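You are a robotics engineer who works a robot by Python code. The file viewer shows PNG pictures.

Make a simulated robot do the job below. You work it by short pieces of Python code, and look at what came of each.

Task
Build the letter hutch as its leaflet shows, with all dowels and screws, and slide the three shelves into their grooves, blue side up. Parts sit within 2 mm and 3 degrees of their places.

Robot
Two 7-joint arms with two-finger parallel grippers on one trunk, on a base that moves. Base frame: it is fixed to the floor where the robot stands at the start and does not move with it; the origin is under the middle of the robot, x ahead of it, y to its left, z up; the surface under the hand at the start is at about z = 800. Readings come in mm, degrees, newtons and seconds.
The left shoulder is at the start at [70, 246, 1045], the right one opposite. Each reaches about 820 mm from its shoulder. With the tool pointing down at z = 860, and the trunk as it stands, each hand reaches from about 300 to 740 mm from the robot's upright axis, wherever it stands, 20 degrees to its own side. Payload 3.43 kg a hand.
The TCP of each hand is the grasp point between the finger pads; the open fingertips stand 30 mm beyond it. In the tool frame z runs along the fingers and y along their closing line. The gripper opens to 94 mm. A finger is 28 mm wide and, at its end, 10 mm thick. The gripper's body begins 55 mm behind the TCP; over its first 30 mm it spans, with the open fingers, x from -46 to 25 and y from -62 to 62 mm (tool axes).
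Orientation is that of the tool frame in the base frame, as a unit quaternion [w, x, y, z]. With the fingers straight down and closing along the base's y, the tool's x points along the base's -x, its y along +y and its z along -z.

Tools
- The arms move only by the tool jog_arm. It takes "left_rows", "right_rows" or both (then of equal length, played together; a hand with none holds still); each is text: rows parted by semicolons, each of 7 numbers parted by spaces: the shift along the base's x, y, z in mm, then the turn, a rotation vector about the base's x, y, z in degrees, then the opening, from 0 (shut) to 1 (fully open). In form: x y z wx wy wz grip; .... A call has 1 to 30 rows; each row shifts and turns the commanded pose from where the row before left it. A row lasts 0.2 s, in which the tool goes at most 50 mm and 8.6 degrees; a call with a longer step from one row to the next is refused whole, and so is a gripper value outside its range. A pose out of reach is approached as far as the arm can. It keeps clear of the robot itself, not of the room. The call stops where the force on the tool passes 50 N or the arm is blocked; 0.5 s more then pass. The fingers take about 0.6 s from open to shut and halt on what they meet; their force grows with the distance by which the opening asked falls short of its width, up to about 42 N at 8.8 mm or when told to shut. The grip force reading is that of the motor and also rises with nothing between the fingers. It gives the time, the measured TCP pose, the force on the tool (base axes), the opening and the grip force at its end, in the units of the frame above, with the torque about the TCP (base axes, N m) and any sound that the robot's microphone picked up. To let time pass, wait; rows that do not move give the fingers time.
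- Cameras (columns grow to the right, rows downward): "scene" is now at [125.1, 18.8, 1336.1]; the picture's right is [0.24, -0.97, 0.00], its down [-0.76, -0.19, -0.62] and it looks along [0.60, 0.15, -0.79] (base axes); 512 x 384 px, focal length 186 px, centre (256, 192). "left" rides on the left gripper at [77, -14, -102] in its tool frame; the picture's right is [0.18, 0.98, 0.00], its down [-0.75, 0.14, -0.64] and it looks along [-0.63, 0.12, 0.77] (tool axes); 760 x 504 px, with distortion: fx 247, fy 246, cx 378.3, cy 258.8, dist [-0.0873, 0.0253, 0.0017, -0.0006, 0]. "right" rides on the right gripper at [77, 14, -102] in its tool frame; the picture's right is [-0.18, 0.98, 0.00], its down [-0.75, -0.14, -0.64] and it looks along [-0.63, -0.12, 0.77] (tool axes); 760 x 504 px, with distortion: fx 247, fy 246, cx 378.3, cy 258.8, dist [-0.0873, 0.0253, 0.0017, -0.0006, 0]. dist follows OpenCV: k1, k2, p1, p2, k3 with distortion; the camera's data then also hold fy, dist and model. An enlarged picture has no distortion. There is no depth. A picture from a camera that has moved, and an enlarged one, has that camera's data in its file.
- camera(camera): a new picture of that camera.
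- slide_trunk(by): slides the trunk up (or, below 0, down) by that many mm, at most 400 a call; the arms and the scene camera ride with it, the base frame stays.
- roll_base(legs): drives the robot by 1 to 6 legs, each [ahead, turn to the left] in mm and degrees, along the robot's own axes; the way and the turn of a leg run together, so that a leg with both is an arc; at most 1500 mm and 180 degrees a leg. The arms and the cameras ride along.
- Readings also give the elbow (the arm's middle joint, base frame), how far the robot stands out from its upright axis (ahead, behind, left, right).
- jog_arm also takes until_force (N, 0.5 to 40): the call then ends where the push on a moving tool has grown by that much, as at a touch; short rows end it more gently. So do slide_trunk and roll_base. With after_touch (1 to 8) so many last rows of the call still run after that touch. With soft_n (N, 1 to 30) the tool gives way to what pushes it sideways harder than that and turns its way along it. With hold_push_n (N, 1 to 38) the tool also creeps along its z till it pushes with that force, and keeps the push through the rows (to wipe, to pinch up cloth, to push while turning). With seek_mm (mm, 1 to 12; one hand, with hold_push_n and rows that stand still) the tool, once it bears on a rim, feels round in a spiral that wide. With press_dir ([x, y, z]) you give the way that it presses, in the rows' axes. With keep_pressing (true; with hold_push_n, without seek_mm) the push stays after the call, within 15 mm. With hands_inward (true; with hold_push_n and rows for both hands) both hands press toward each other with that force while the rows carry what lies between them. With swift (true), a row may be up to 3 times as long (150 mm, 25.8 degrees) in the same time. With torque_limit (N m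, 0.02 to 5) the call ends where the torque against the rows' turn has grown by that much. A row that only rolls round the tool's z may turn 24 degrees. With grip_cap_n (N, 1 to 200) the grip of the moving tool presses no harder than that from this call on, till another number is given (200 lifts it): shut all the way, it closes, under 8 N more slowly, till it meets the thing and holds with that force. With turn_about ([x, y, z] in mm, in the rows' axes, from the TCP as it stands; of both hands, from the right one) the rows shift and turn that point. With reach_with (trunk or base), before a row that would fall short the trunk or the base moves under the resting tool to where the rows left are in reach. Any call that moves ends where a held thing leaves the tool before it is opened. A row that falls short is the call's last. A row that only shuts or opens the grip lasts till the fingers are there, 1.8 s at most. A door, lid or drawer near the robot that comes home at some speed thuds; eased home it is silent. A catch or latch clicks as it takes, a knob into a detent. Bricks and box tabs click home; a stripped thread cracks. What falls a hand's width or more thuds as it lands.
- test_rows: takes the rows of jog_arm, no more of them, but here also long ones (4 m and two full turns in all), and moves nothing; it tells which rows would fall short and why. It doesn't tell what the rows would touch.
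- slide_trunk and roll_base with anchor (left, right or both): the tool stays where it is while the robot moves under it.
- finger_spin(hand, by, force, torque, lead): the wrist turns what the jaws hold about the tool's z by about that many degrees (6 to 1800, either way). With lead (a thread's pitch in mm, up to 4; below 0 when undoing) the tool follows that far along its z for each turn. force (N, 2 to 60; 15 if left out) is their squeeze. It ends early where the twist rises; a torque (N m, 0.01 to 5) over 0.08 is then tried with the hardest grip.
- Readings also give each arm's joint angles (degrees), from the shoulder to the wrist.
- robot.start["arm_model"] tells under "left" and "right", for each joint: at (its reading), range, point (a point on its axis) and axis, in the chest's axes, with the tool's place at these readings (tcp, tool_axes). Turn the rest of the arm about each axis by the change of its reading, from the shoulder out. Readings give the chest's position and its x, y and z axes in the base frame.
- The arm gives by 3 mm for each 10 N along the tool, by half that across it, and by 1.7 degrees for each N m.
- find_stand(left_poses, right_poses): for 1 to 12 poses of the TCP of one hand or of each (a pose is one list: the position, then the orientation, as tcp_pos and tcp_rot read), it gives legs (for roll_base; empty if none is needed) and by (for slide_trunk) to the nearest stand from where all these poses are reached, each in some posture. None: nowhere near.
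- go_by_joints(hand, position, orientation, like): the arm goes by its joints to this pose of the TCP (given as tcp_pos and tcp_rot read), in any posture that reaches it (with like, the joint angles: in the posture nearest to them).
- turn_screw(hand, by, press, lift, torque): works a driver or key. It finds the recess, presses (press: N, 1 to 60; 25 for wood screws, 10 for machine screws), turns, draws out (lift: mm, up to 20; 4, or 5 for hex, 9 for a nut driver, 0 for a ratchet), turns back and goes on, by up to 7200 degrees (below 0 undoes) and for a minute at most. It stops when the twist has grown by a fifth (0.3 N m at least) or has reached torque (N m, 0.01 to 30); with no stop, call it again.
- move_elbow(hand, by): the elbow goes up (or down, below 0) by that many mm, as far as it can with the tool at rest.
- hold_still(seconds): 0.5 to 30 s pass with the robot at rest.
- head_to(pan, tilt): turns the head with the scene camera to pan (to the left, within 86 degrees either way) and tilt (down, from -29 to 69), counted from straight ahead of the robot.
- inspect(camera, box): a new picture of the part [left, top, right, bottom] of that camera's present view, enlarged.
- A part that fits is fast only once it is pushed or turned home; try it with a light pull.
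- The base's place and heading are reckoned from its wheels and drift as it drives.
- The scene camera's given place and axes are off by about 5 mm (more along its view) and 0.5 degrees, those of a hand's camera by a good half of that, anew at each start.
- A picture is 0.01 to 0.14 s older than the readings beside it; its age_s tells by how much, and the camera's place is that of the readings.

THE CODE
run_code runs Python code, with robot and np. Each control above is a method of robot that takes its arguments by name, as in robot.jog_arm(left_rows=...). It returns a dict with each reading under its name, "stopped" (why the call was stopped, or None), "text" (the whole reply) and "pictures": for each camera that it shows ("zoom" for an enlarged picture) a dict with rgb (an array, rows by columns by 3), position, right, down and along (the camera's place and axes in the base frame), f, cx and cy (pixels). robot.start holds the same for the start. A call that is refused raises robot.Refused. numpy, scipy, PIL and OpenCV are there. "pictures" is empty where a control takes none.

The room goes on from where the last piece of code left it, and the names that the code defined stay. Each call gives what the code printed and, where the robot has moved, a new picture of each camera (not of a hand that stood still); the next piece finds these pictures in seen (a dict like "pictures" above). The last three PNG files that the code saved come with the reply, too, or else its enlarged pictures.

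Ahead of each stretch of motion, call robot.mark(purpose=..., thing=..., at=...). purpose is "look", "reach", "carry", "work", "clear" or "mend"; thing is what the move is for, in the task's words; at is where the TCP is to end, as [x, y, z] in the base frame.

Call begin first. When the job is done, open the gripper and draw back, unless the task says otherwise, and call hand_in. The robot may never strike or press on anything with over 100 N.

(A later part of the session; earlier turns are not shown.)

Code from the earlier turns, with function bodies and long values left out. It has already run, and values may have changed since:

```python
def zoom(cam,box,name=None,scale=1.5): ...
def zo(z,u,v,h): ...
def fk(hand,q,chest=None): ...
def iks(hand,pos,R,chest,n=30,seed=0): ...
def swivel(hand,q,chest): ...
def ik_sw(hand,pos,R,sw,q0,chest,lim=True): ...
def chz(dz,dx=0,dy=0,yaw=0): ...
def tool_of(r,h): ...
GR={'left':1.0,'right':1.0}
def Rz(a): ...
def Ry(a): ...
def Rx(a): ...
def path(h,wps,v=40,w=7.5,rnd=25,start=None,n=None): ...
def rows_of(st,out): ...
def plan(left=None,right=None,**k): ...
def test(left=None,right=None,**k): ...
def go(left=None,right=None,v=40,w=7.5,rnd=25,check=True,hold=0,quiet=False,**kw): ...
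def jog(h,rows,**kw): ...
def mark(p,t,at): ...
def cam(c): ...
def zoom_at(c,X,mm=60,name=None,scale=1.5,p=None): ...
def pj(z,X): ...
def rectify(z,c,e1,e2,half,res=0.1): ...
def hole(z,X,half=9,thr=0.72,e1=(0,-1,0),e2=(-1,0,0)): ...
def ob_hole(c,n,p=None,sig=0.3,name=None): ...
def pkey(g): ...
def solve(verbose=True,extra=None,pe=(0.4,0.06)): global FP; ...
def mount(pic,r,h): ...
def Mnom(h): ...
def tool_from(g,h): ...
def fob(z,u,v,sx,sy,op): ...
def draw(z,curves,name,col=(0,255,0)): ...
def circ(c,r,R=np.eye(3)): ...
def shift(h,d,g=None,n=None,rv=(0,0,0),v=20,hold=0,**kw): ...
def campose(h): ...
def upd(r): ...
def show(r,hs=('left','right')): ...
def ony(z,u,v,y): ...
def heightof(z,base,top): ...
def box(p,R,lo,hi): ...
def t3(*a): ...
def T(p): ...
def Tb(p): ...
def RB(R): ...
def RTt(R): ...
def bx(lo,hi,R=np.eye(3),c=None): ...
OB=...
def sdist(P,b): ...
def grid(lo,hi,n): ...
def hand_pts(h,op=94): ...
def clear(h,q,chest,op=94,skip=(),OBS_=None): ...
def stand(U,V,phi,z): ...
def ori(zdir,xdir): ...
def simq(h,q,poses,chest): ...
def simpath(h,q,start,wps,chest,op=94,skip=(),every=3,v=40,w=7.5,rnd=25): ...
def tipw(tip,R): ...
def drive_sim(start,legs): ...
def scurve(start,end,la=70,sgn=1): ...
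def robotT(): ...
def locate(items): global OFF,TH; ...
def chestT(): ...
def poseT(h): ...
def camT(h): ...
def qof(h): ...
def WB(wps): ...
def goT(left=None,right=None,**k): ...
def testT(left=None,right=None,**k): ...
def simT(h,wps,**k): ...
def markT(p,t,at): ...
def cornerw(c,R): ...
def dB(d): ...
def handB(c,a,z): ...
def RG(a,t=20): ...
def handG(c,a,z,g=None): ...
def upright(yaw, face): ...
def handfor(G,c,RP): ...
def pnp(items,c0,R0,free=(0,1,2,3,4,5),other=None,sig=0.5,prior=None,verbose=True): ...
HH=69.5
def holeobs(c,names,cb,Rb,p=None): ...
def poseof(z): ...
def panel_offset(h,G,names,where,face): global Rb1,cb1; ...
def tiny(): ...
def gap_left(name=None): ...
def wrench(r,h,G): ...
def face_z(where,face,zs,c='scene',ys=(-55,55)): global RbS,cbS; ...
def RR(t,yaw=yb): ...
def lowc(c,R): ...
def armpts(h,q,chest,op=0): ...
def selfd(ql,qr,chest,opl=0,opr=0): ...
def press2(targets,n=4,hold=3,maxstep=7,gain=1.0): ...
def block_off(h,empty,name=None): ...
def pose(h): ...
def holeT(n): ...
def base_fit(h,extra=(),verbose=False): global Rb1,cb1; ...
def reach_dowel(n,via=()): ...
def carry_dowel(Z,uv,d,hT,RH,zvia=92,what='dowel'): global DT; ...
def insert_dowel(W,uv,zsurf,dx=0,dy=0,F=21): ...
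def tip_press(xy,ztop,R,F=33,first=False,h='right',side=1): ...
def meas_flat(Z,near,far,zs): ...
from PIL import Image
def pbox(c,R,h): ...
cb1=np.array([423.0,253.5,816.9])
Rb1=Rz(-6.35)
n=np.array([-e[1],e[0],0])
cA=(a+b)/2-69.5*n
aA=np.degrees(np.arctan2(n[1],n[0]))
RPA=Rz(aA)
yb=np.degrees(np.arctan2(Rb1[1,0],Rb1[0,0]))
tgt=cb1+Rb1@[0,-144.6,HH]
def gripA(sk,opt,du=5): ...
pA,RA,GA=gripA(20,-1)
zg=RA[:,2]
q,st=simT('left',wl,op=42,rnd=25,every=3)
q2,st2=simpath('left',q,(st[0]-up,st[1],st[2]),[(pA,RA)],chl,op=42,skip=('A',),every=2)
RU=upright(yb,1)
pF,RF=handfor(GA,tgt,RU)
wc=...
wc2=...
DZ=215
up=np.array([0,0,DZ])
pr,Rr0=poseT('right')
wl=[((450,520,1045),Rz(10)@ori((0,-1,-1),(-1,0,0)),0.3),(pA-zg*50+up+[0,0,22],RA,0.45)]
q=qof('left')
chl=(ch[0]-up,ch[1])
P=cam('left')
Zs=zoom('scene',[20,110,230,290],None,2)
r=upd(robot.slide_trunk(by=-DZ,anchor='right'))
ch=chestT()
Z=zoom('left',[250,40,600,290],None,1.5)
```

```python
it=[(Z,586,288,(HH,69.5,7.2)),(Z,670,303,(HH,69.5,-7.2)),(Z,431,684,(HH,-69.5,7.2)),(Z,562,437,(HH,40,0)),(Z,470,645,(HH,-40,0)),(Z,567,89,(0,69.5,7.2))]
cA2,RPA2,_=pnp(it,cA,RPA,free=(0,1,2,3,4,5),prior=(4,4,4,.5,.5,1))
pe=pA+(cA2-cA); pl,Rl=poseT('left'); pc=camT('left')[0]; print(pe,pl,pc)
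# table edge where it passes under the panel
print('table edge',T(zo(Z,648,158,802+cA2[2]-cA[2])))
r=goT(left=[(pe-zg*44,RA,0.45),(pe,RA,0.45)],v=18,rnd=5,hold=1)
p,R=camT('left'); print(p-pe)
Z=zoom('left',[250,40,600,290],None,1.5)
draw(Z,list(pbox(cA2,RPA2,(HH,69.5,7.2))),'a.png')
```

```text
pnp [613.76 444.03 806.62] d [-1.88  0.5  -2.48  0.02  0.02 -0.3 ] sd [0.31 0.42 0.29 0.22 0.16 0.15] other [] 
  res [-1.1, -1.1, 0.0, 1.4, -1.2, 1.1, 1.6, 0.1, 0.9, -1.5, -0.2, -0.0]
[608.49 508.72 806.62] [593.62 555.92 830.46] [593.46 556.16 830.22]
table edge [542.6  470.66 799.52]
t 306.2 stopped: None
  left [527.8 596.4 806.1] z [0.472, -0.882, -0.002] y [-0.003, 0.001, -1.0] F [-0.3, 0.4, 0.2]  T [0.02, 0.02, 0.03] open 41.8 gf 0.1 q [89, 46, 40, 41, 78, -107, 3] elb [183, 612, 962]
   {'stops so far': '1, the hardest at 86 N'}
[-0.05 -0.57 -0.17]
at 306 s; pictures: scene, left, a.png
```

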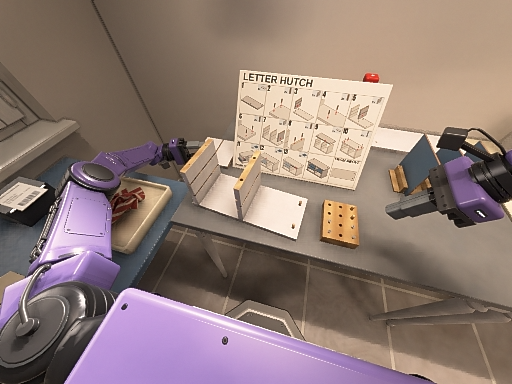

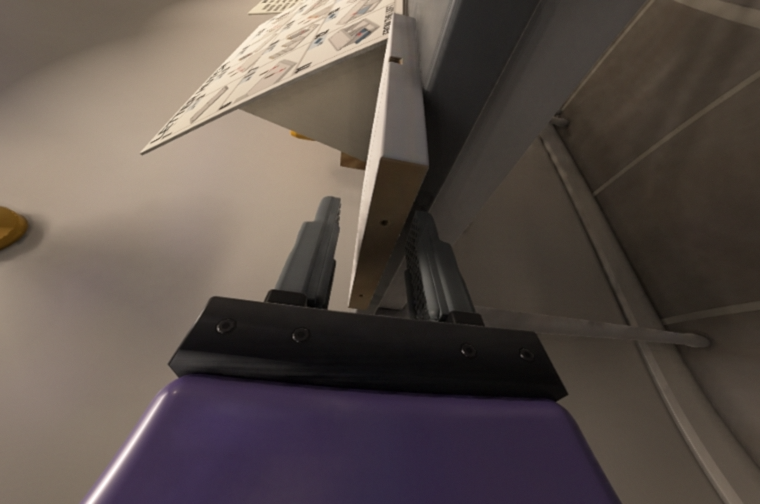

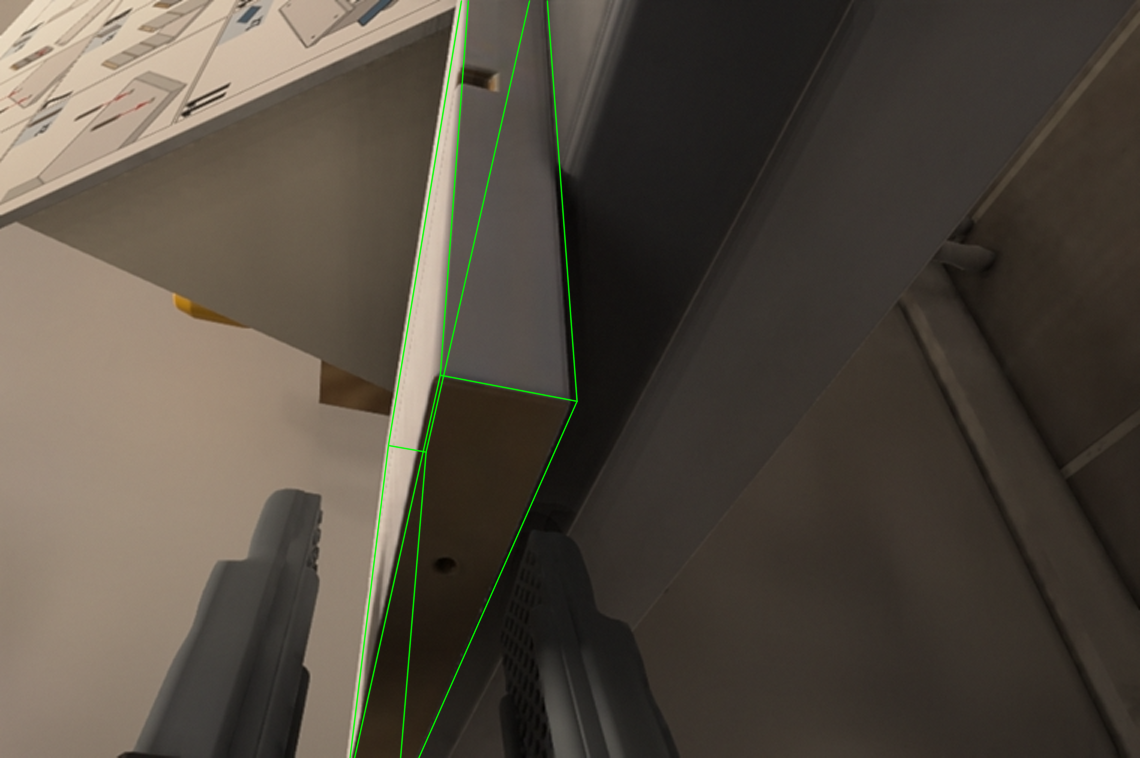

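```python
r=jog('left','0 0 0 0 0 0 0;0 0 0 0 0 0 0')
p,R=camT('left'); GA=(R.T@(cA2+[0,0,0.4]-p),R.T@RPA2); GA=(GA[0]*[1,0,1],GA[1]); print(GA)
pF,RF=handfor(GA,tgt,RU)
markT('carry','right side panel',pF)
r=shift('left',dB([0,8,18]),n=2)
r=upd(robot.slide_trunk(by=DZ,anchor='right')); show(r)
def heldclear(h,wps,G,half,skip=(),**k):
    st,o=path(h,wps,start=(*poseT(h),GR[h]),**k); hs=np.array(half,float)
    pts=grid(-hs,hs,(int(hs[0]/12)+2,int(hs[1]/12)+2,2)); out=[]
    for i,(p,R,g) in enumerate(o):
        P=p+(G[0]+pts@G[1].T)@R.T
        out.append(min((round(float(sdist(P,b).min())),n,i) for n,b in OB.items() if n not in skip))
    return out
OB.pop('A',None)
p,R=poseT('left')
wc=[(p+[-35,0,30],R),((490,410,1115),Rz(-35)@Rx(50)@RA),((435,250,1130),Rz(-110)@Rx(90)@RA),(pF+[0,-15,150],RF),(pF+[0,-25,42],RF)]
print(heldclear('left',wc,GA,(HH,69.5,7.2)))
q3,st3=simT('left',wc,op=19,every=6); print(selfd(q3,qof('right'),chestT(),19,0)); print(testT(left=wc)); tiny()
```

```text
t 306.9 stopped: None
  left [527.8 596.7 806.2] z [0.472, -0.882, -0.002] y [-0.003, 0.001, -1.0] F [0.4, 0.8, 0.5] [-0.21, 0.12, 0.27] T [0.0, 0.02, 0.01] open 18.9 gf 42.0 q [89, 46, 40, 41, 78, -107, 3] elb [183, 612, 962]
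   {'stops so far': '1, the hardest at 86 N'}
(array([17.03, -0.  , 62.31]), array([[-0.35,  0.94,  0.  ],
       [ 0.  ,  0.  , -1.  ],
       [-0.94, -0.35, -0.  ]]))
t 307.9 stopped: None
  left [525.7 605.2 824.8] z [0.472, -0.882, -0.002] y [-0.003, 0.001, -1.0] F [-0.2, 0.9, -1.4]  T [0.14, 0.03, -0.05] open 18.9 gf 42.4 q [91, 47, 40, 41, 77, -108, 5] elb [175, 617, 974]
   {'stops so far': '1, the hardest at 86 N'}
t 311.6 stopped: None
  left [ 526.4  605.1 1038.9] z [0.472, -0.882, -0.002] y [-0.003, 0.001, -1.0] F [-0.7, -0.1, -0.8]  T [0.14, 0.04, -0.02] open 18.9 gf 41.6 q [92, 47, 38, 42, 78, -108, 5] elb [178, 614, 1187]
  right [378.3 -15.1 981.1] z [-0.023, 0.474, -0.88] y [0.999, 0.03, -0.01] F [-0.5, 0.3, -0.7]  T [0.02, -0.03, 0.02] open 0.0 gf 31.2 q [46, 83, 124, 133, 76, 75, -59] elb [181, -372, 1174]
   {'stops so far': '1, the hardest at 86 N'}
[(28, 'leaflet', 0), (50, 'leaflet', 1), (63, 'leaflet', 2), (76, 'leaflet', 3), (77, 'B', 4), (70, 'B', 5), (64, 'B', 6), (59, 'B', 7), (55, 'B', 8), (52, 'B', 9), (48, 'B', 10), (44, 'B', 11), (41, 'B', 12), (39, 'B', 13), (39, 'B', 14), (40, 'B', 15), (41, 'D', 16), (40, 'D', 17), (38, 'D', 18), (38, 'D', 19), (39, 'D', 20), (38, 'D', 21), (35, 'D', 22), (32, 'D', 23), (29, 'D', 24), (32, 'D', 25), (47, 'D', 26), (66, 'D', 27), (87, 'D', 28), (109, 'D', 29), (132, 'D', 30), (108, 'block', 31), (71, 'block', 32), (41, 'block', 33), (34, 'block', 34)]
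0 [ 599.  517. 1046.] [  96   50   36   47   76 -106    3] e0.0 sw42 [(154, 'fing', 'B'), (165, 'fing', 'leaflet'), (176, 'body', 'B')]
6 [ 521.  450. 1097.] [136  52  15  80  38 -90 -11] e0.0 sw47 [(130, 'fing', 'B'), (173, 'body', 'B'), (175, 'fing', 'leaflet')]
12 [ 475.  368. 1119.] [149  41  17  96  17 -82 -26] e0.0 sw44 [(140, 'fing', 'B'), (174, 'body', 'B'), (185, 'body', 'leaflet')]
18 [ 446.  282. 1127.] [149  34  31 105   2 -76 -49] e0.0 sw44 [(158, 'fing', 'D'), (181, 'fing', 'B'), (205, 'fing', 'prop')]
24 [ 427.  194. 1119.] [139  23  47 100  -2 -83 -71] e0.0 sw45 [(153, 'fing', 'D'), (203, 'cam', 'prop'), (206, 'body', 'D')]
30 [ 414.  103. 1102.] [ 126    5   60   83   -1 -101  -94] e0.0 sw47 [(178, 'fing', 'D'), (185, 'cam', 'leaflet'), (188, 'cam', 'prop2')]
34 [413.  85. 993.] [ 114   -1   56   81  -13  -89 -101] e0.0 sw49 [(114, 'cam', 'prop2'), (126, 'body', 'D'), (130, 'cam', 'leaflet')]
worst ((114, 'cam', 'prop2'), 34)
[(59, 'body', 'cam'), (73, 'wrist', 'cam'), (93, 'fore', 'cam'), (109, 'body', 'body')]
every row is in reach
at 312 s; pictures: scene, left, t.png
```

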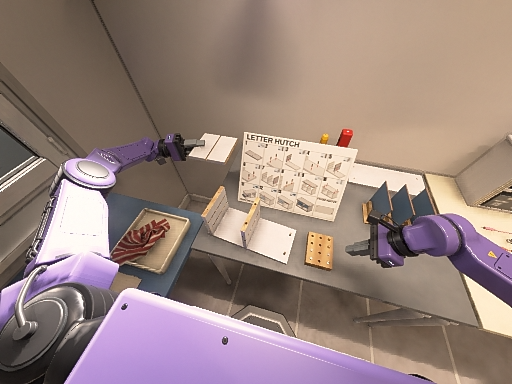

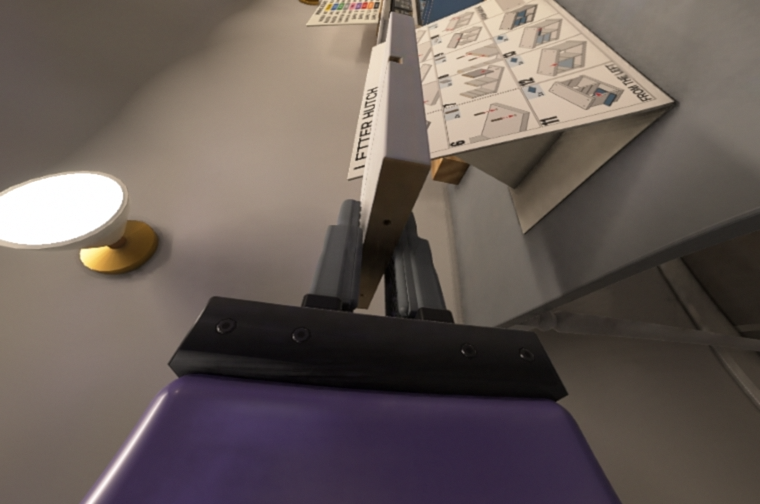

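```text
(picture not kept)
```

```python
r=goT(left=wc,v=40,w=7.5,rnd=25,hold=1)
P=cam('left'); p,R=poseof(P); cp=p+R@GA[0]; Rp=R@GA[1]
dw=[circ(Tb(holeT(n)+[0,0,18]),3.2) for n in('Rf','Rb')]
Z1=zoom('left',[300,0,520,250],None,1.7); draw(Z1,list(pbox(cp,Rp,(HH,69.5,7.2)))+dw,'a.png')
Z2=zoom_at('scene',Tb(cp+[0,10,-30]),170,None,1.6); draw(Z2,list(pbox(cp,Rp,(HH,69.5,7.2)))+dw,'b.png')
Z3=zoom('right',[250,0,550,200],None,1.6); draw(Z3,list(pbox(cp,Rp,(HH,69.5,7.2)))+dw,'c.png')
```

```text
t 319.8 stopped: None
  left [396.5 149.4 992.2] z [-0.345, -0.014, -0.939] y [0.037, -0.999, 0.002] F [0.5, 0.2, -2.4]  T [0.03, -0.04, -0.01] open 18.9 gf 41.7 q [115, -2, 55, 81, -12, -88, -102] elb [276, 391, 1309]
   {'stops so far': '1, the hardest at 86 N'}
at 320 s; pictures: scene, left, a.png, b.png, c.png
```

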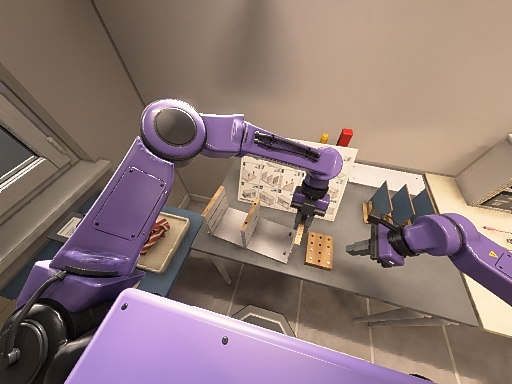

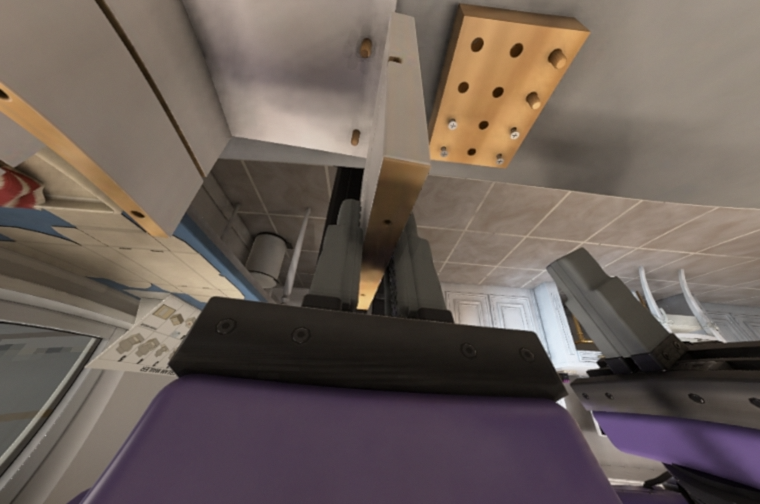

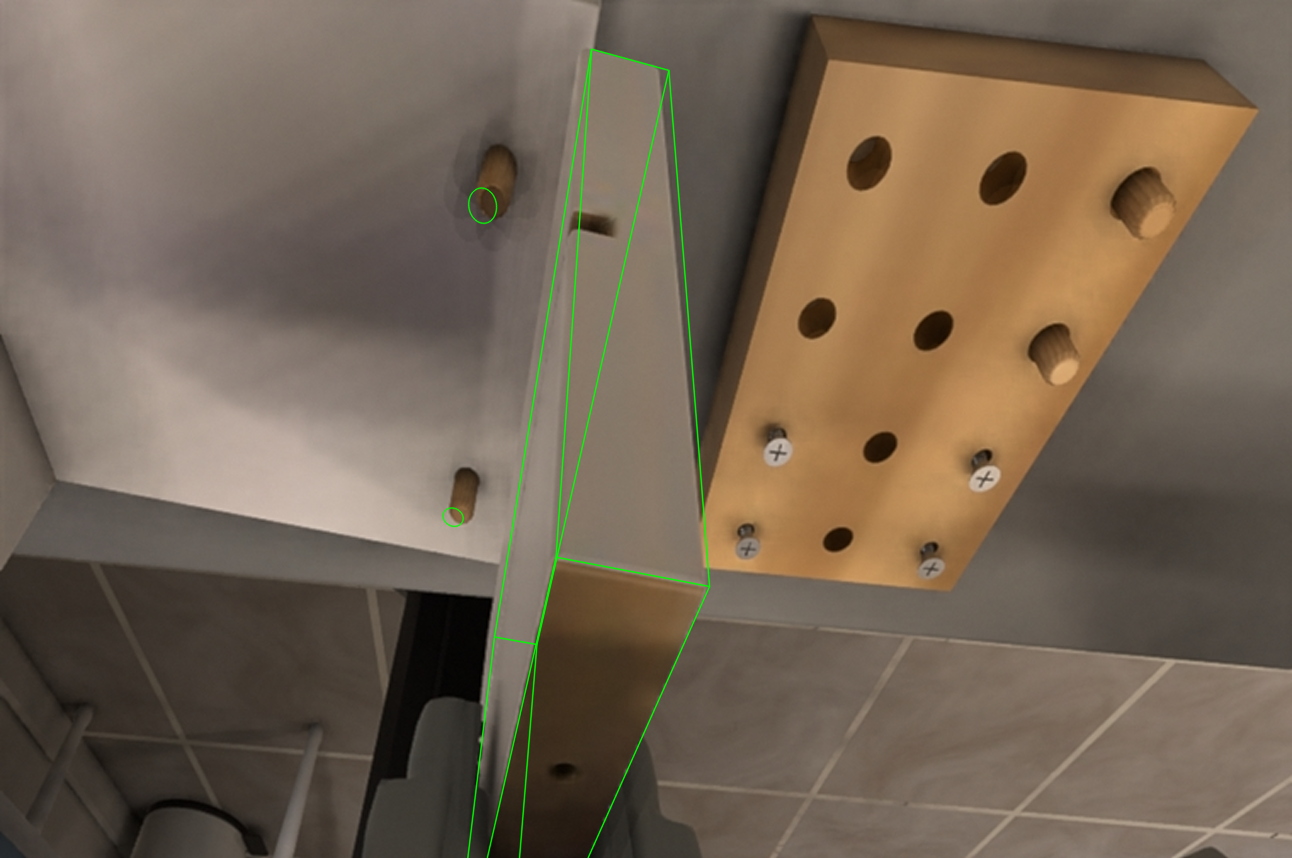

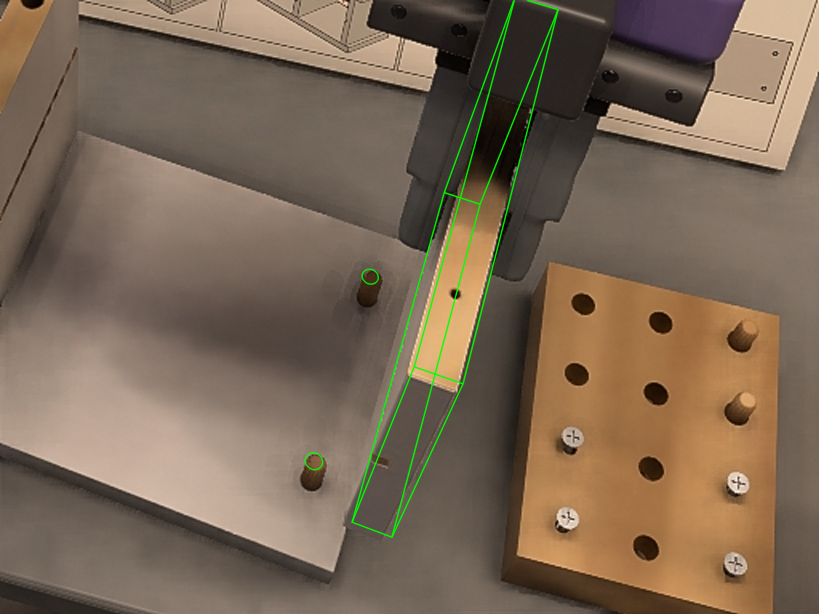

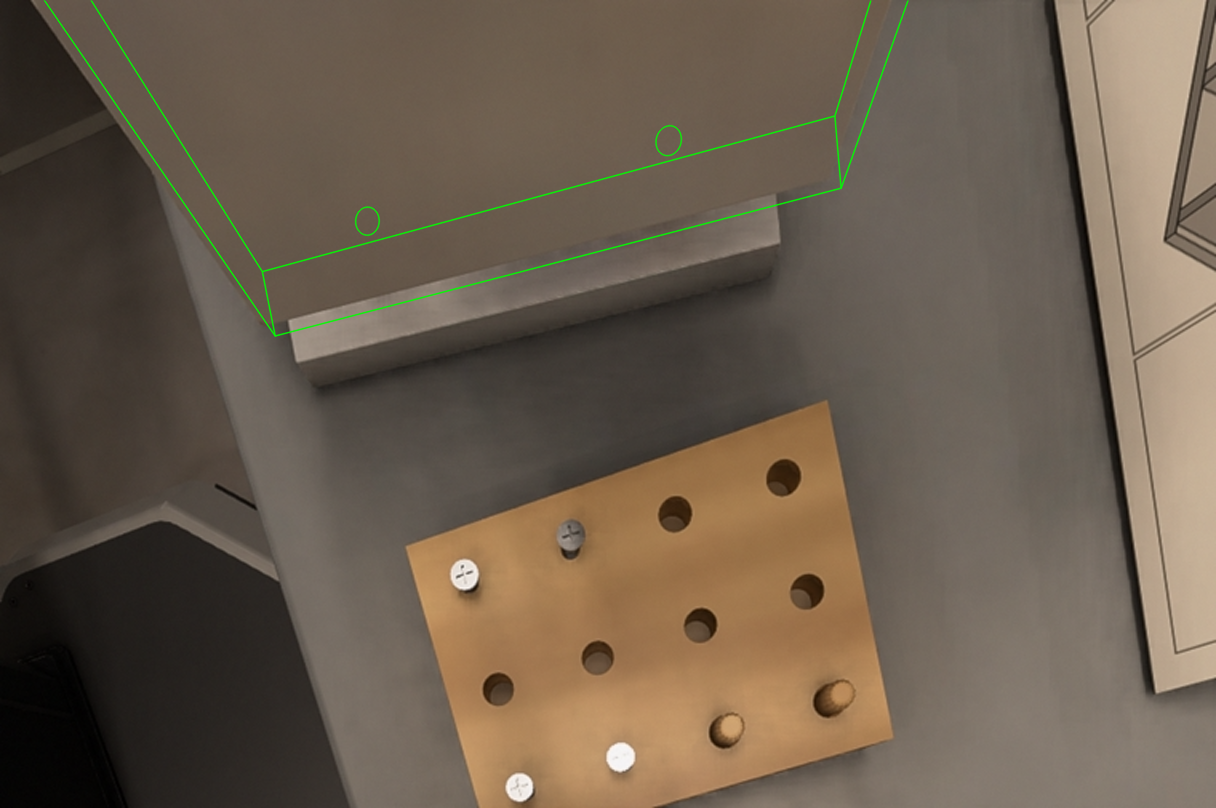

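```python
hy=69.5
it=[(Z1,555,558,(HH,hy,7.2)),(Z1,708,587,(HH,hy,-7.2)),(Z1,582,48,(-HH,hy,7.2)),(Z1,659,67,(-HH,hy,-7.2)),(Z1,563,770,(HH,40,0)),(Z1,572,220,(0,hy,7.2)),
    (Z2,408,374,(HH,-hy,7.2)),(Z2,458,391,(HH,-hy,-7.2)),(Z2,344,523,(-HH,-hy,7.2)),(Z2,384,538,(-HH,-hy,-7.2)),(Z2,455,294,(HH,-40,0)),
    (Z3,269,325,(-HH,-hy,-7.2)),(Z3,833,180,(-HH,hy,-7.2))]
c2,R2,_=pnp(it,cp,Rp,other=['right','scene'])
G2=(R.T@(c2-p),R.T@R2); print(G2)
ib=[(Z1,488,201,(40,-144.6,18)),(Z1,458,515,(-40,-144.6,18)),(Z1,56,480,(-hy,-7.2,0)),(Z2,369,277,(40,-144.6,18)),(Z2,313,462,(-40,-144.6,18)),(Z2,333,572,(-hy,-161.8,0)),(Z2,79,131,(hy,-7.2,0)),(Z3,298,362,(-hy,-161.8,0)),(Z3,779,243,(hy,-161.8,0))]
cbL,RbL,_=pnp(ib,cb1,Rb1,free=(0,1,2,5),other=['right','scene'],prior=(5,5,2,1,1,1))
print('holes',c2+R2@[-HH,-39.8,0],c2+R2@[-HH,39.8,0],'dowels',cbL+RbL@[-40,-144.6,18],cbL+RbL@[40,-144.6,18])
tiny()
```

```text
pnp [409.24  86.31 926.12] d [-0.28  1.34 -0.82  0.68 -0.27 -0.33] sd [0.19 0.17 0.47 0.07 0.1  0.14] other [-1.07  0.95 -0.23  0.22 -0.05 -3.46] 
  res [-0.3, 0.8, -1.2, 0.5, -0.0, -1.0, 0.2, 1.1, 0.9, -0.8, 0.6, -0.7, 0.7, -0.8, -0.9, -0.4, -0.3, 0.5, -0.9, 0.7, 1.5, 0.1, 0.0, 0.3, -0.0, -0.2]
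(array([16.92, -1.31, 63.22]), array([[-0.35,  0.94,  0.  ],
       [ 0.01,  0.01, -1.  ],
       [-0.94, -0.35, -0.02]]))
pnp [423.8  253.11 815.58] d [ 0.09 -1.34 -1.17  0.    0.    0.12] sd [0.39 0.23 0.67 0.09] other [-1.37 -0.4   0.98 -0.24  1.   -0.15] 
  res [0.7, 1.0, 0.1, -0.6, -1.2, -0.6, 1.5, 0.8, 1.7, 0.4, -0.9, -2.2, -3.8, 0.4, 0.3, 0.7, -0.2, -0.7]
holes [370.17  91.56 856.4 ] [449.28  82.76 856.84] dowels [368.45 113.67 833.58] [447.98 105.04 833.58]
at 320 s; pictures: t.png
```

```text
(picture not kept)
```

```python
GA=G2; cb1,Rb1=cbL,RbL
yb=np.degrees(np.arctan2(Rb1[1,0],Rb1[0,0])); tgt=cb1+Rb1@[0,-144.6,HH]; RU=upright(yb,1)
r=goT(left=[handfor(GA,tgt+[0,-4,30],RU),handfor(GA,tgt+[0,0,21.5],RU)],v=16,rnd=6,hold=1)
P=cam('left'); p,R=poseof(P); cp=p+R@GA[0]; Rp=R@GA[1]
def bbox(): return [np.array([Tb(x) for x in s_]) for s_ in box(cb1,Rb1,(-69.5,-161.8,-14.4),(69.5,161.8,0))]
def ubox(w,dz=0): return [np.array([Tb(x) for x in s_]) for s_ in box(cb1+Rb1@[0,w,dz],Rb1,(-69.5,-7.2,0),(69.5,7.2,139))]
Z1=zoom('left',[250,0,480,190],None,1.7); draw(Z1,list(pbox(cp,Rp,(HH,69.5,7.2)))+bbox()+ubox(0),'a.png')
Z2=zoom_at('scene',Tb(cp+[0,10,-50]),120,None,1.6); draw(Z2,list(pbox(cp,Rp,(HH,69.5,7.2)))+bbox(),'b.png')
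Z3=zoom('right',[290,10,470,110],None,1.6); draw(Z3,list(pbox(cp,Rp,(HH,69.5,7.2)))+bbox(),'c.png')
print(cp-tgt)
```

```text
t 320.9 stopped: None
  left [391.6 172.5 974.7] z [-0.348, -0.026, -0.937] y [0.037, -0.999, 0.014] F [0.2, 0.3, -2.0]  T [0.02, -0.01, 0.0] open 18.9 gf 42.0 q [113, 2, 54, 85, -16, -85, -104] elb [276, 416, 1300]
   {'stops so far': '1, the hardest at 86 N'}
[-0.19  0.53 21.3 ]
at 321 s; pictures: scene, left, a.png, b.png, c.png
```

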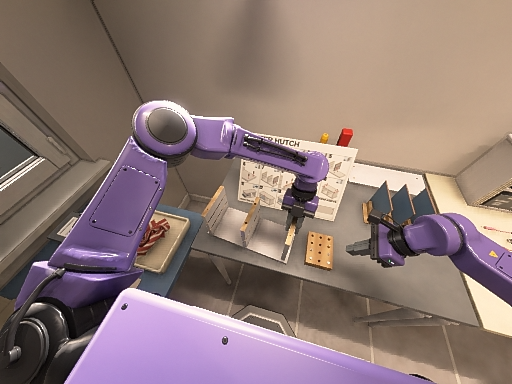

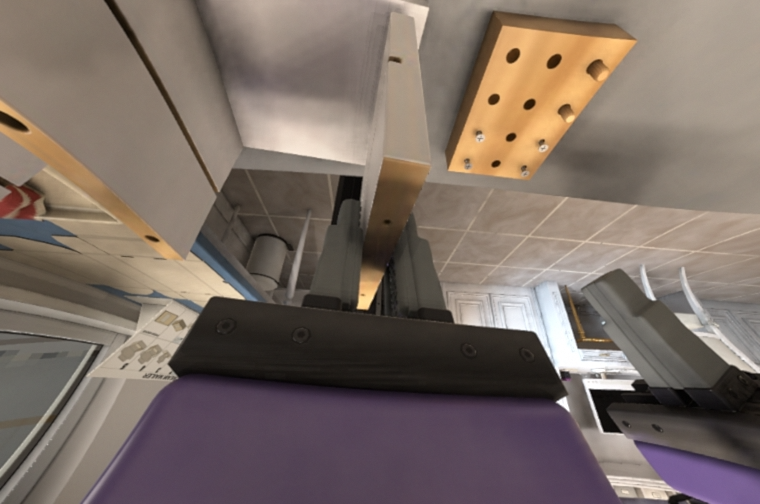

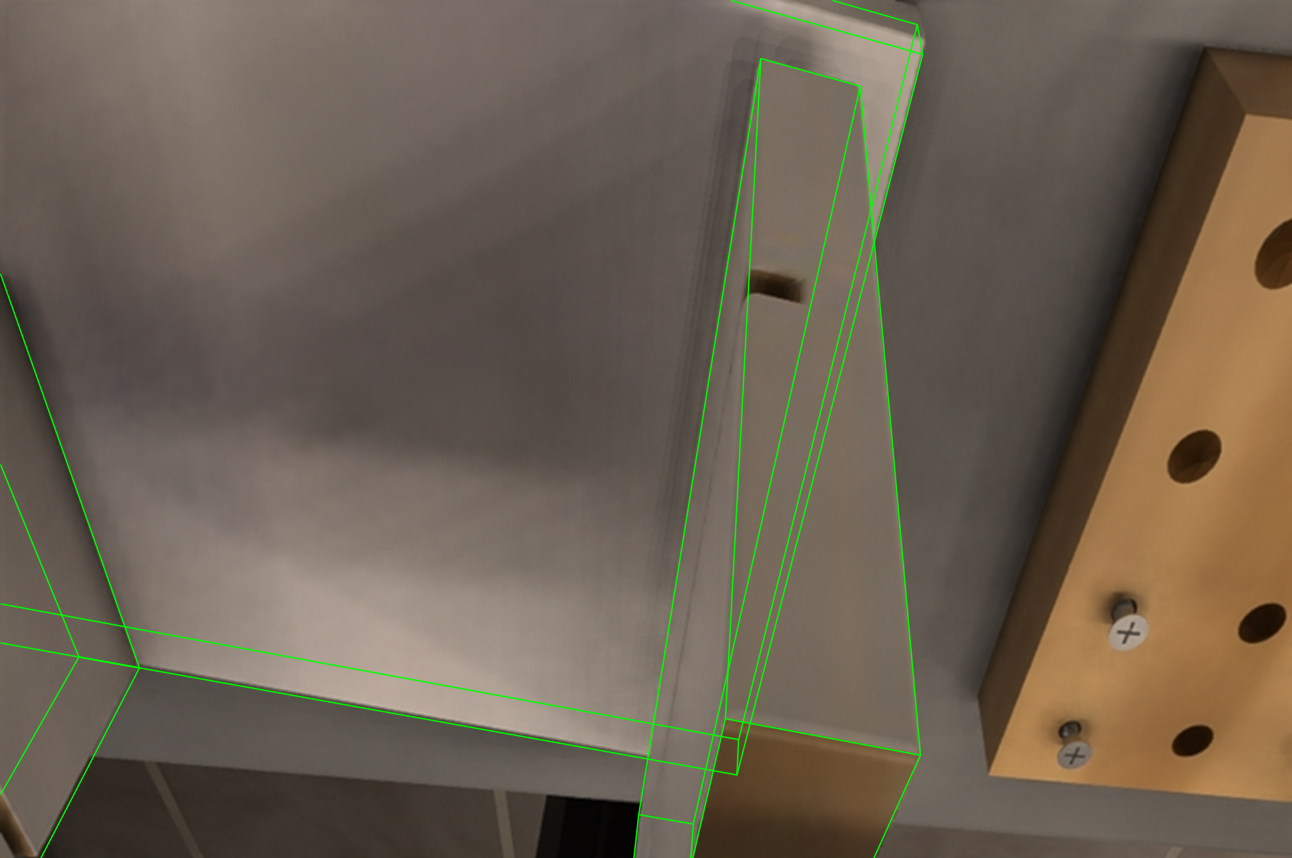

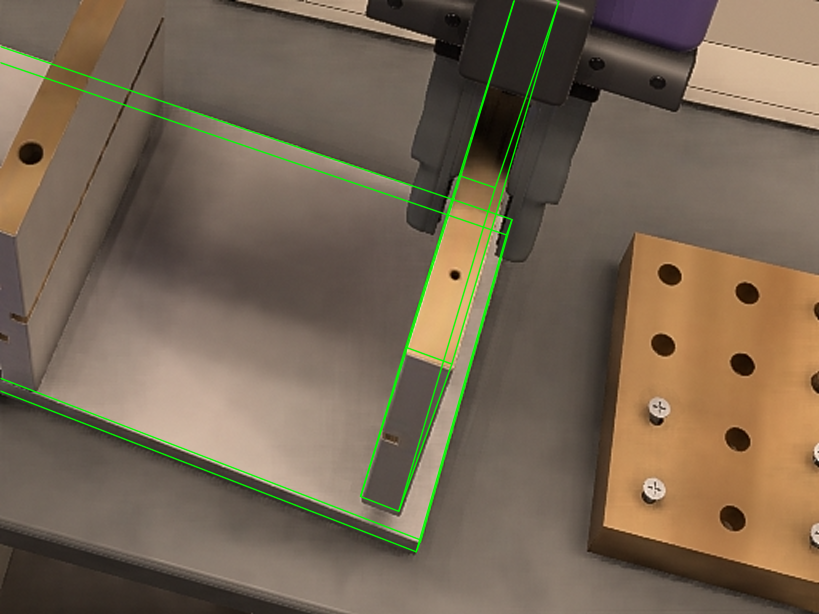

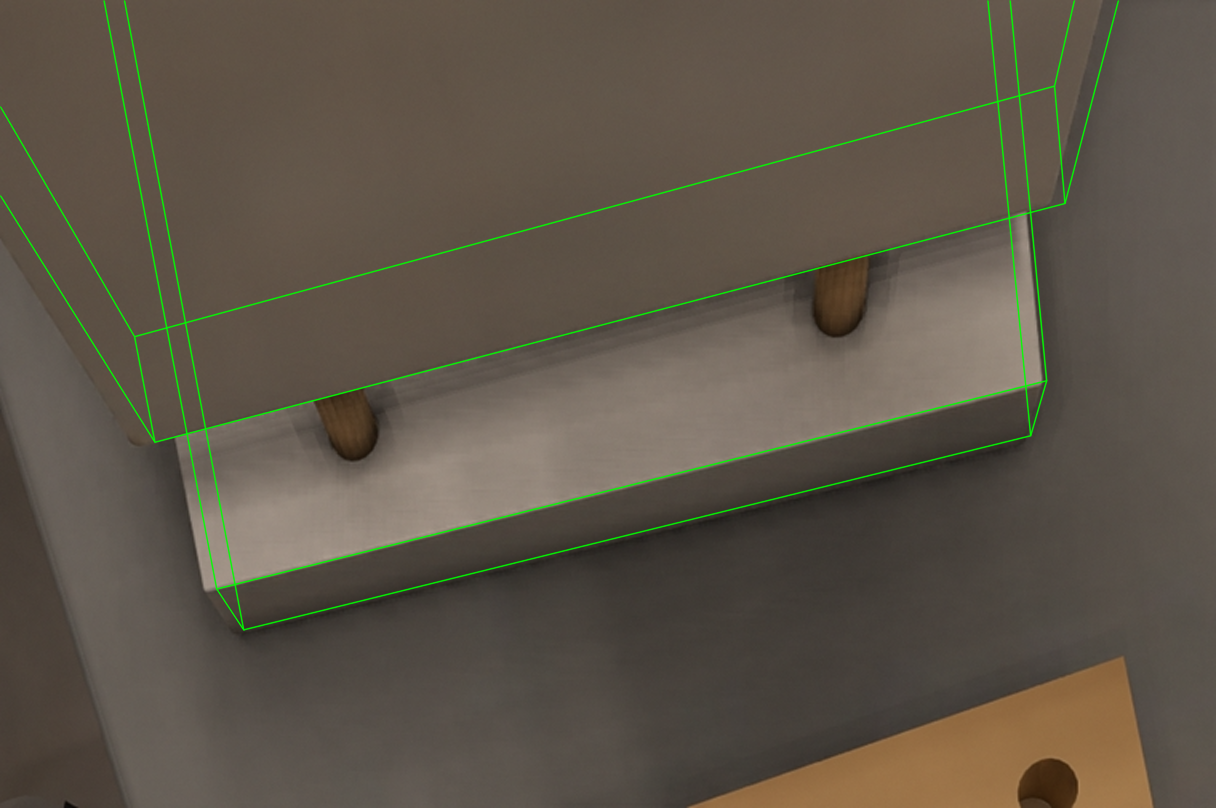

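```python
markT('work','right side panel',handfor(GA,tgt,RU)[0])
r=shift('left',dB([1.4,-0.3,-0.5]),n=1,hold=1)
r=jog('left',[[0,0,-1.2,0,0,0,0]]*14,until_force=12)
wrench(r,'left',GA)
P=cam('left'); p,R=poseof(P); cp=p+R@GA[0]; Rp=R@GA[1]; print(cp-tgt)
Z3=zoom('right',[290,10,470,110],None,1.2); draw(Z3,list(pbox(cp,Rp,(HH,69.5,7.2)))+bbox(),'c.png')
```

```text
t 321.7 stopped: None
  left [393.5 172.5 972.3] z [-0.348, -0.024, -0.937] y [0.039, -0.999, 0.011] F [-1.2, 0.2, -1.7]  T [0.04, -0.05, -0.03] open 18.9 gf 42.1 q [113, 2, 54, 84, -16, -85, -104] elb [274, 417, 1302]
   {'stops so far': '1, the hardest at 86 N'}
t 324.5 stopped: stopped in row 11 (left hand): the force on the tool changed by as much as was asked; the commanded pose now lies on the row's line, as far along as the tool got
  left [392.8 172.2 966.7] z [-0.348, -0.023, -0.937] y [0.035, -0.999, 0.012] F [0.2, -0.2, -3.1]  T [-0.07, 0.09, 0.01] open 18.9 gf 42.4 q [112, 2, 54, 84, -16, -85, -104] elb [280, 413, 1296]
   {'stops so far': '1, the hardest at 86 N'}
F [ 0.17 -0.23 -3.1 ] M at dowels [-0.02  0.14  0.01]
[ 1.43  0.59 15.04]
at 324 s; pictures: scene, left, c.png
```

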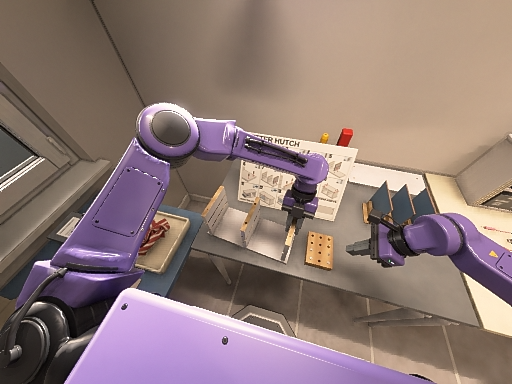

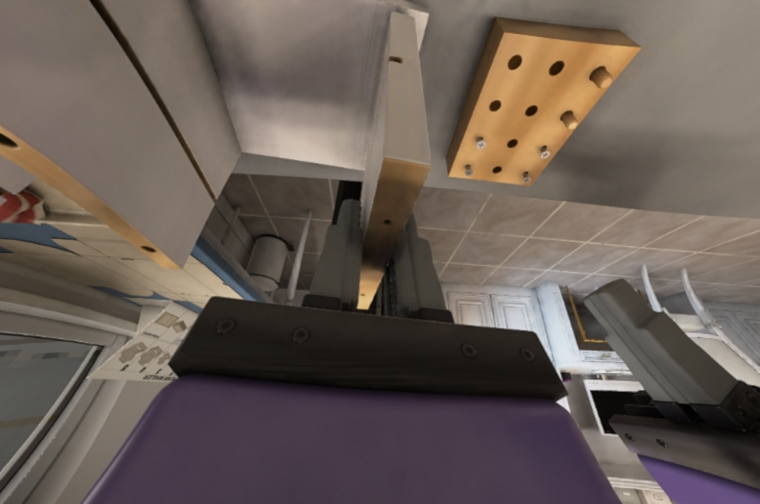

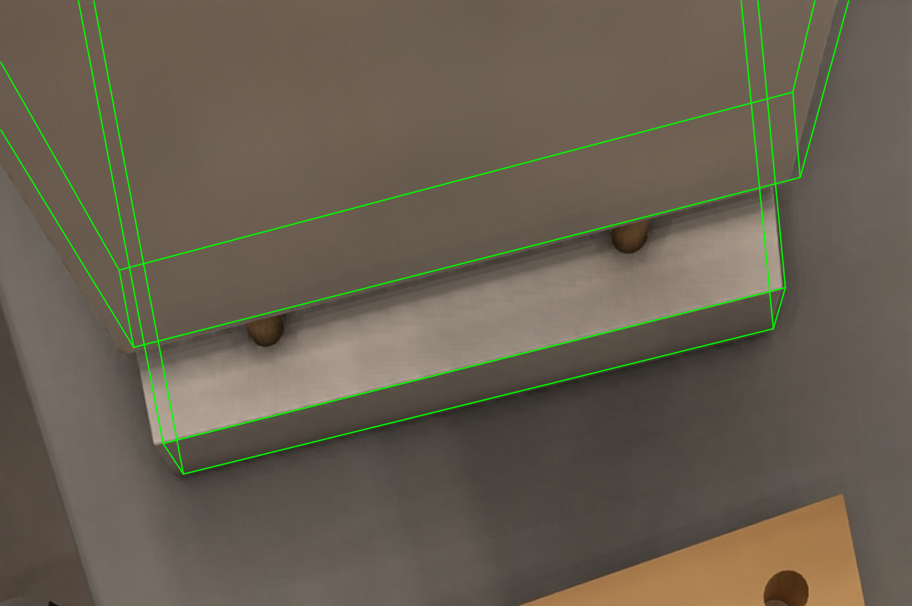

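```python
r=jog('left',[[0,0,-1.5,0,0,0,0]]*20,until_force=30)
wrench(r,'left',GA)
P=cam('left'); p,R=poseof(P); cp=p+R@GA[0]; Rp=R@GA[1]; print(cp-tgt); GAP=(cp-tgt)[2]
cb1=cb1+[1.0,0.5,0]
OB['A']=bx((-70,-8,0),(70,8,148),Rb1,cb1+Rb1@[0,-144.6,74])
RLb=Rz(yb)@Ry(8)@ori((0,0,-1),(1,0,0)); print(RLb.round(2))
pf=cb1+Rb1@[-57,-144.6,2*HH+GAP]; pb=cb1+Rb1@[56,-144.6,2*HH+GAP]
Rr=RR(28,yb); pl,Rl=poseT('left')
def lowc2(c,R,x): return np.array(c)-R@[x,0,29.3]
wl=[(pl-Rl[:,2]*52,Rl,0.3),(lowc2(pb+[0,0,16],RLb,0),RLb,0),(lowc2(pb+[0,0,6],RLb,0),RLb)]
ql,st=simT('left',wl,op=20,rnd=8)
wr=[(lowc(pf+[0,-40,35],Rr),Rr,0),(lowc(pf+[0,0,16],Rr),Rr),(lowc(pf+[0,0,6],Rr),Rr)]
qr,st=simT('right',wr,op=0,rnd=10)
print(selfd(ql,qr,chestT())); tiny()
```

```text
t 327.3 stopped: stopped in row 12 (left hand): the force on the tool changed by as much as was asked; the commanded pose now lies on the row's line, as far along as the tool got
  left [394.1 171.8 963.3] z [-0.348, -0.026, -0.937] y [0.041, -0.999, 0.013] F [1.8, 0.1, -0.7]  T [-0.03, 0.38, 0.1] open 18.9 gf 41.9 q [112, 2, 53, 83, -16, -84, -104] elb [278, 412, 1296]
   {'stops so far': '1, the hardest at 86 N'}
F [ 1.8  -0.16 -0.7 ] M at dowels [0.05 0.63 0.1 ]
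[ 2.63  0.74 12.45]
[[ 0.98 -0.11 -0.14]
 [-0.11 -0.99  0.02]
 [-0.14  0.   -0.99]]
0 [421. 108. 974.] [ 113    2   54   83  -15  -86 -104] e0.0 sw49 [(2, 'fing', 'A'), (53, 'body', 'A'), (78, 'cam', 'A')]
3 [ 467.  104. 1011.] [ 118    2   54   81  -22  -83 -104] e0.0 sw46 [(37, 'fing', 'A'), (100, 'body', 'A'), (113, 'cam', 'prop2')]
4 [ 469.  103. 1002.] [ 117    1   54   81  -23  -81 -105] e0.0 sw46 [(29, 'fing', 'A'), (92, 'body', 'A'), (106, 'cam', 'prop2')]
worst ((2, 'fing', 'A'), 0)
0 [371. -64. 986.] [ 47  80 124 134  74  77 -56] e0.0 sw94 [(127, 'fing', 'block'), (154, 'fing', 'A'), (170, 'fing', 'table')]
3 [ 357.   43. 1023.] [ 58  59 120 136  58  89 -37] e0.0 sw106 [(76, 'fing', 'A'), (138, 'body', 'A'), (162, 'fing', 'block')]
6 [ 352.  113. 1005.] [ 60  43 112 132  47  91 -28] e0.0 sw111 [(28, 'fing', 'A'), (89, 'body', 'A'), (119, 'wrist', 'A')]
worst ((28, 'fing', 'A'), 6)
[(19, 'body', 'body'), (31, 'wrist', 'body'), (33, 'fore', 'cam'), (46, 'body', 'wrist')]
at 327 s; pictures: scene, left, t.png
```

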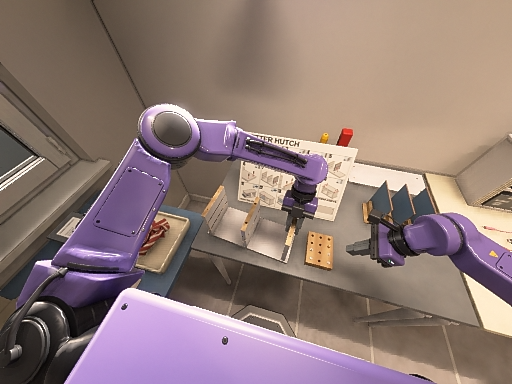

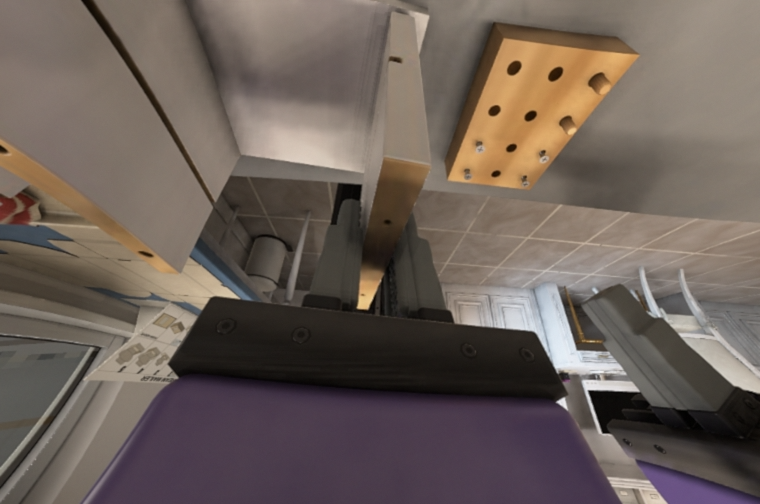

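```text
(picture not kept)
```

```python
RLb=Rz(yb)@ori((0,0,-1),(1,0,0))
wl=[(pl-Rl[:,2]*52,Rl,0.3),(pb+[0,0,29.3+16],RLb,0),(pb+[0,0,29.3+6],RLb)]
ql,st=simT('left',wl,op=20,rnd=8,every=10); print(selfd(ql,qr,chestT()))
markT('reach','right side panel',pb+[0,0,29.3])
r=jog('left',[[0,0,0,0,0,0,0.3]]*2)
r=goT(left=wl,v=25,w=6,rnd=8,hold=1)
markT('reach','right side panel',lowc(pf,Rr))
r=goT(right=wr,v=35,rnd=10,hold=1)
p,R=camT('right'); print('right tip err',p+R@[-12.5,0,29.3]-pf); print('left tip err',camT('left')[0]-[0,0,29.3]-pb)
Z=zoom('right',[230,60,530,300],None,1.3); draw(Z,ubox(-144.6,GAP)+ubox(0),'a.png')
Z=zoom('left',[260,20,520,260],None,1.3); draw(Z,ubox(-144.6,GAP)+bbox(),'b.png')
```

```text
0 [421. 108. 974.] [ 113    2   54   83  -15  -86 -104] e0.0 sw49 [(2, 'fing', 'A'), (54, 'body', 'A'), (78, 'cam', 'A')]
5 [ 465.  104. 1002.] [ 122    3   53   90  -33  -71 -102] e0.0 sw44 [(31, 'fing', 'A'), (94, 'body', 'A'), (119, 'fing', 'D')]
worst ((2, 'fing', 'A'), 0)
[(9, 'body', 'body'), (13, 'wrist', 'body'), (16, 'fore', 'cam'), (23, 'wrist', 'cam')]
t 328.1 stopped: None
  left [393.6 172.8 961.3] z [-0.35, -0.023, -0.936] y [0.033, -0.999, 0.012] F [0.1, -0.2, -0.5] [0.01, -0.05, 0.29] T [0.0, 0.0, -0.01] open 27.8 gf 0.0 q [112, 2, 53, 84, -17, -84, -104] elb [278, 412, 1296]
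   {'stops so far': '1, the hardest at 86 N'}
t 330.3 stopped: None
  left [ 443.8  175.5 1002.2] z [-0.0, 0.002, -1.0] y [0.038, -0.999, -0.002] F [-0.5, 0.4, -0.9]  T [0.03, 0.0, 0.0] open 0.0 gf 32.9 q [122, 2, 52, 89, -32, -70, -102] elb [261, 411, 1344]
   {'stops so far': '1, the hardest at 86 N'}
t 332.6 stopped: None
  right [ 331.9  168.5 1004.1] z [-0.016, 0.469, -0.883] y [0.999, 0.032, -0.001] F [0.0, -0.3, -0.5]  T [-0.01, -0.01, -0.02] open 0.0 gf 31.2 q [60, 43, 112, 132, 47, 91, -28] elb [314, -245, 1098]
   {'stops so far': '1, the hardest at 86 N'}
right tip err [0.32 1.18 5.57]
left tip err [-0.11 -0.26  5.25]
at 333 s; pictures: scene, right, left, a.png, b.png
```

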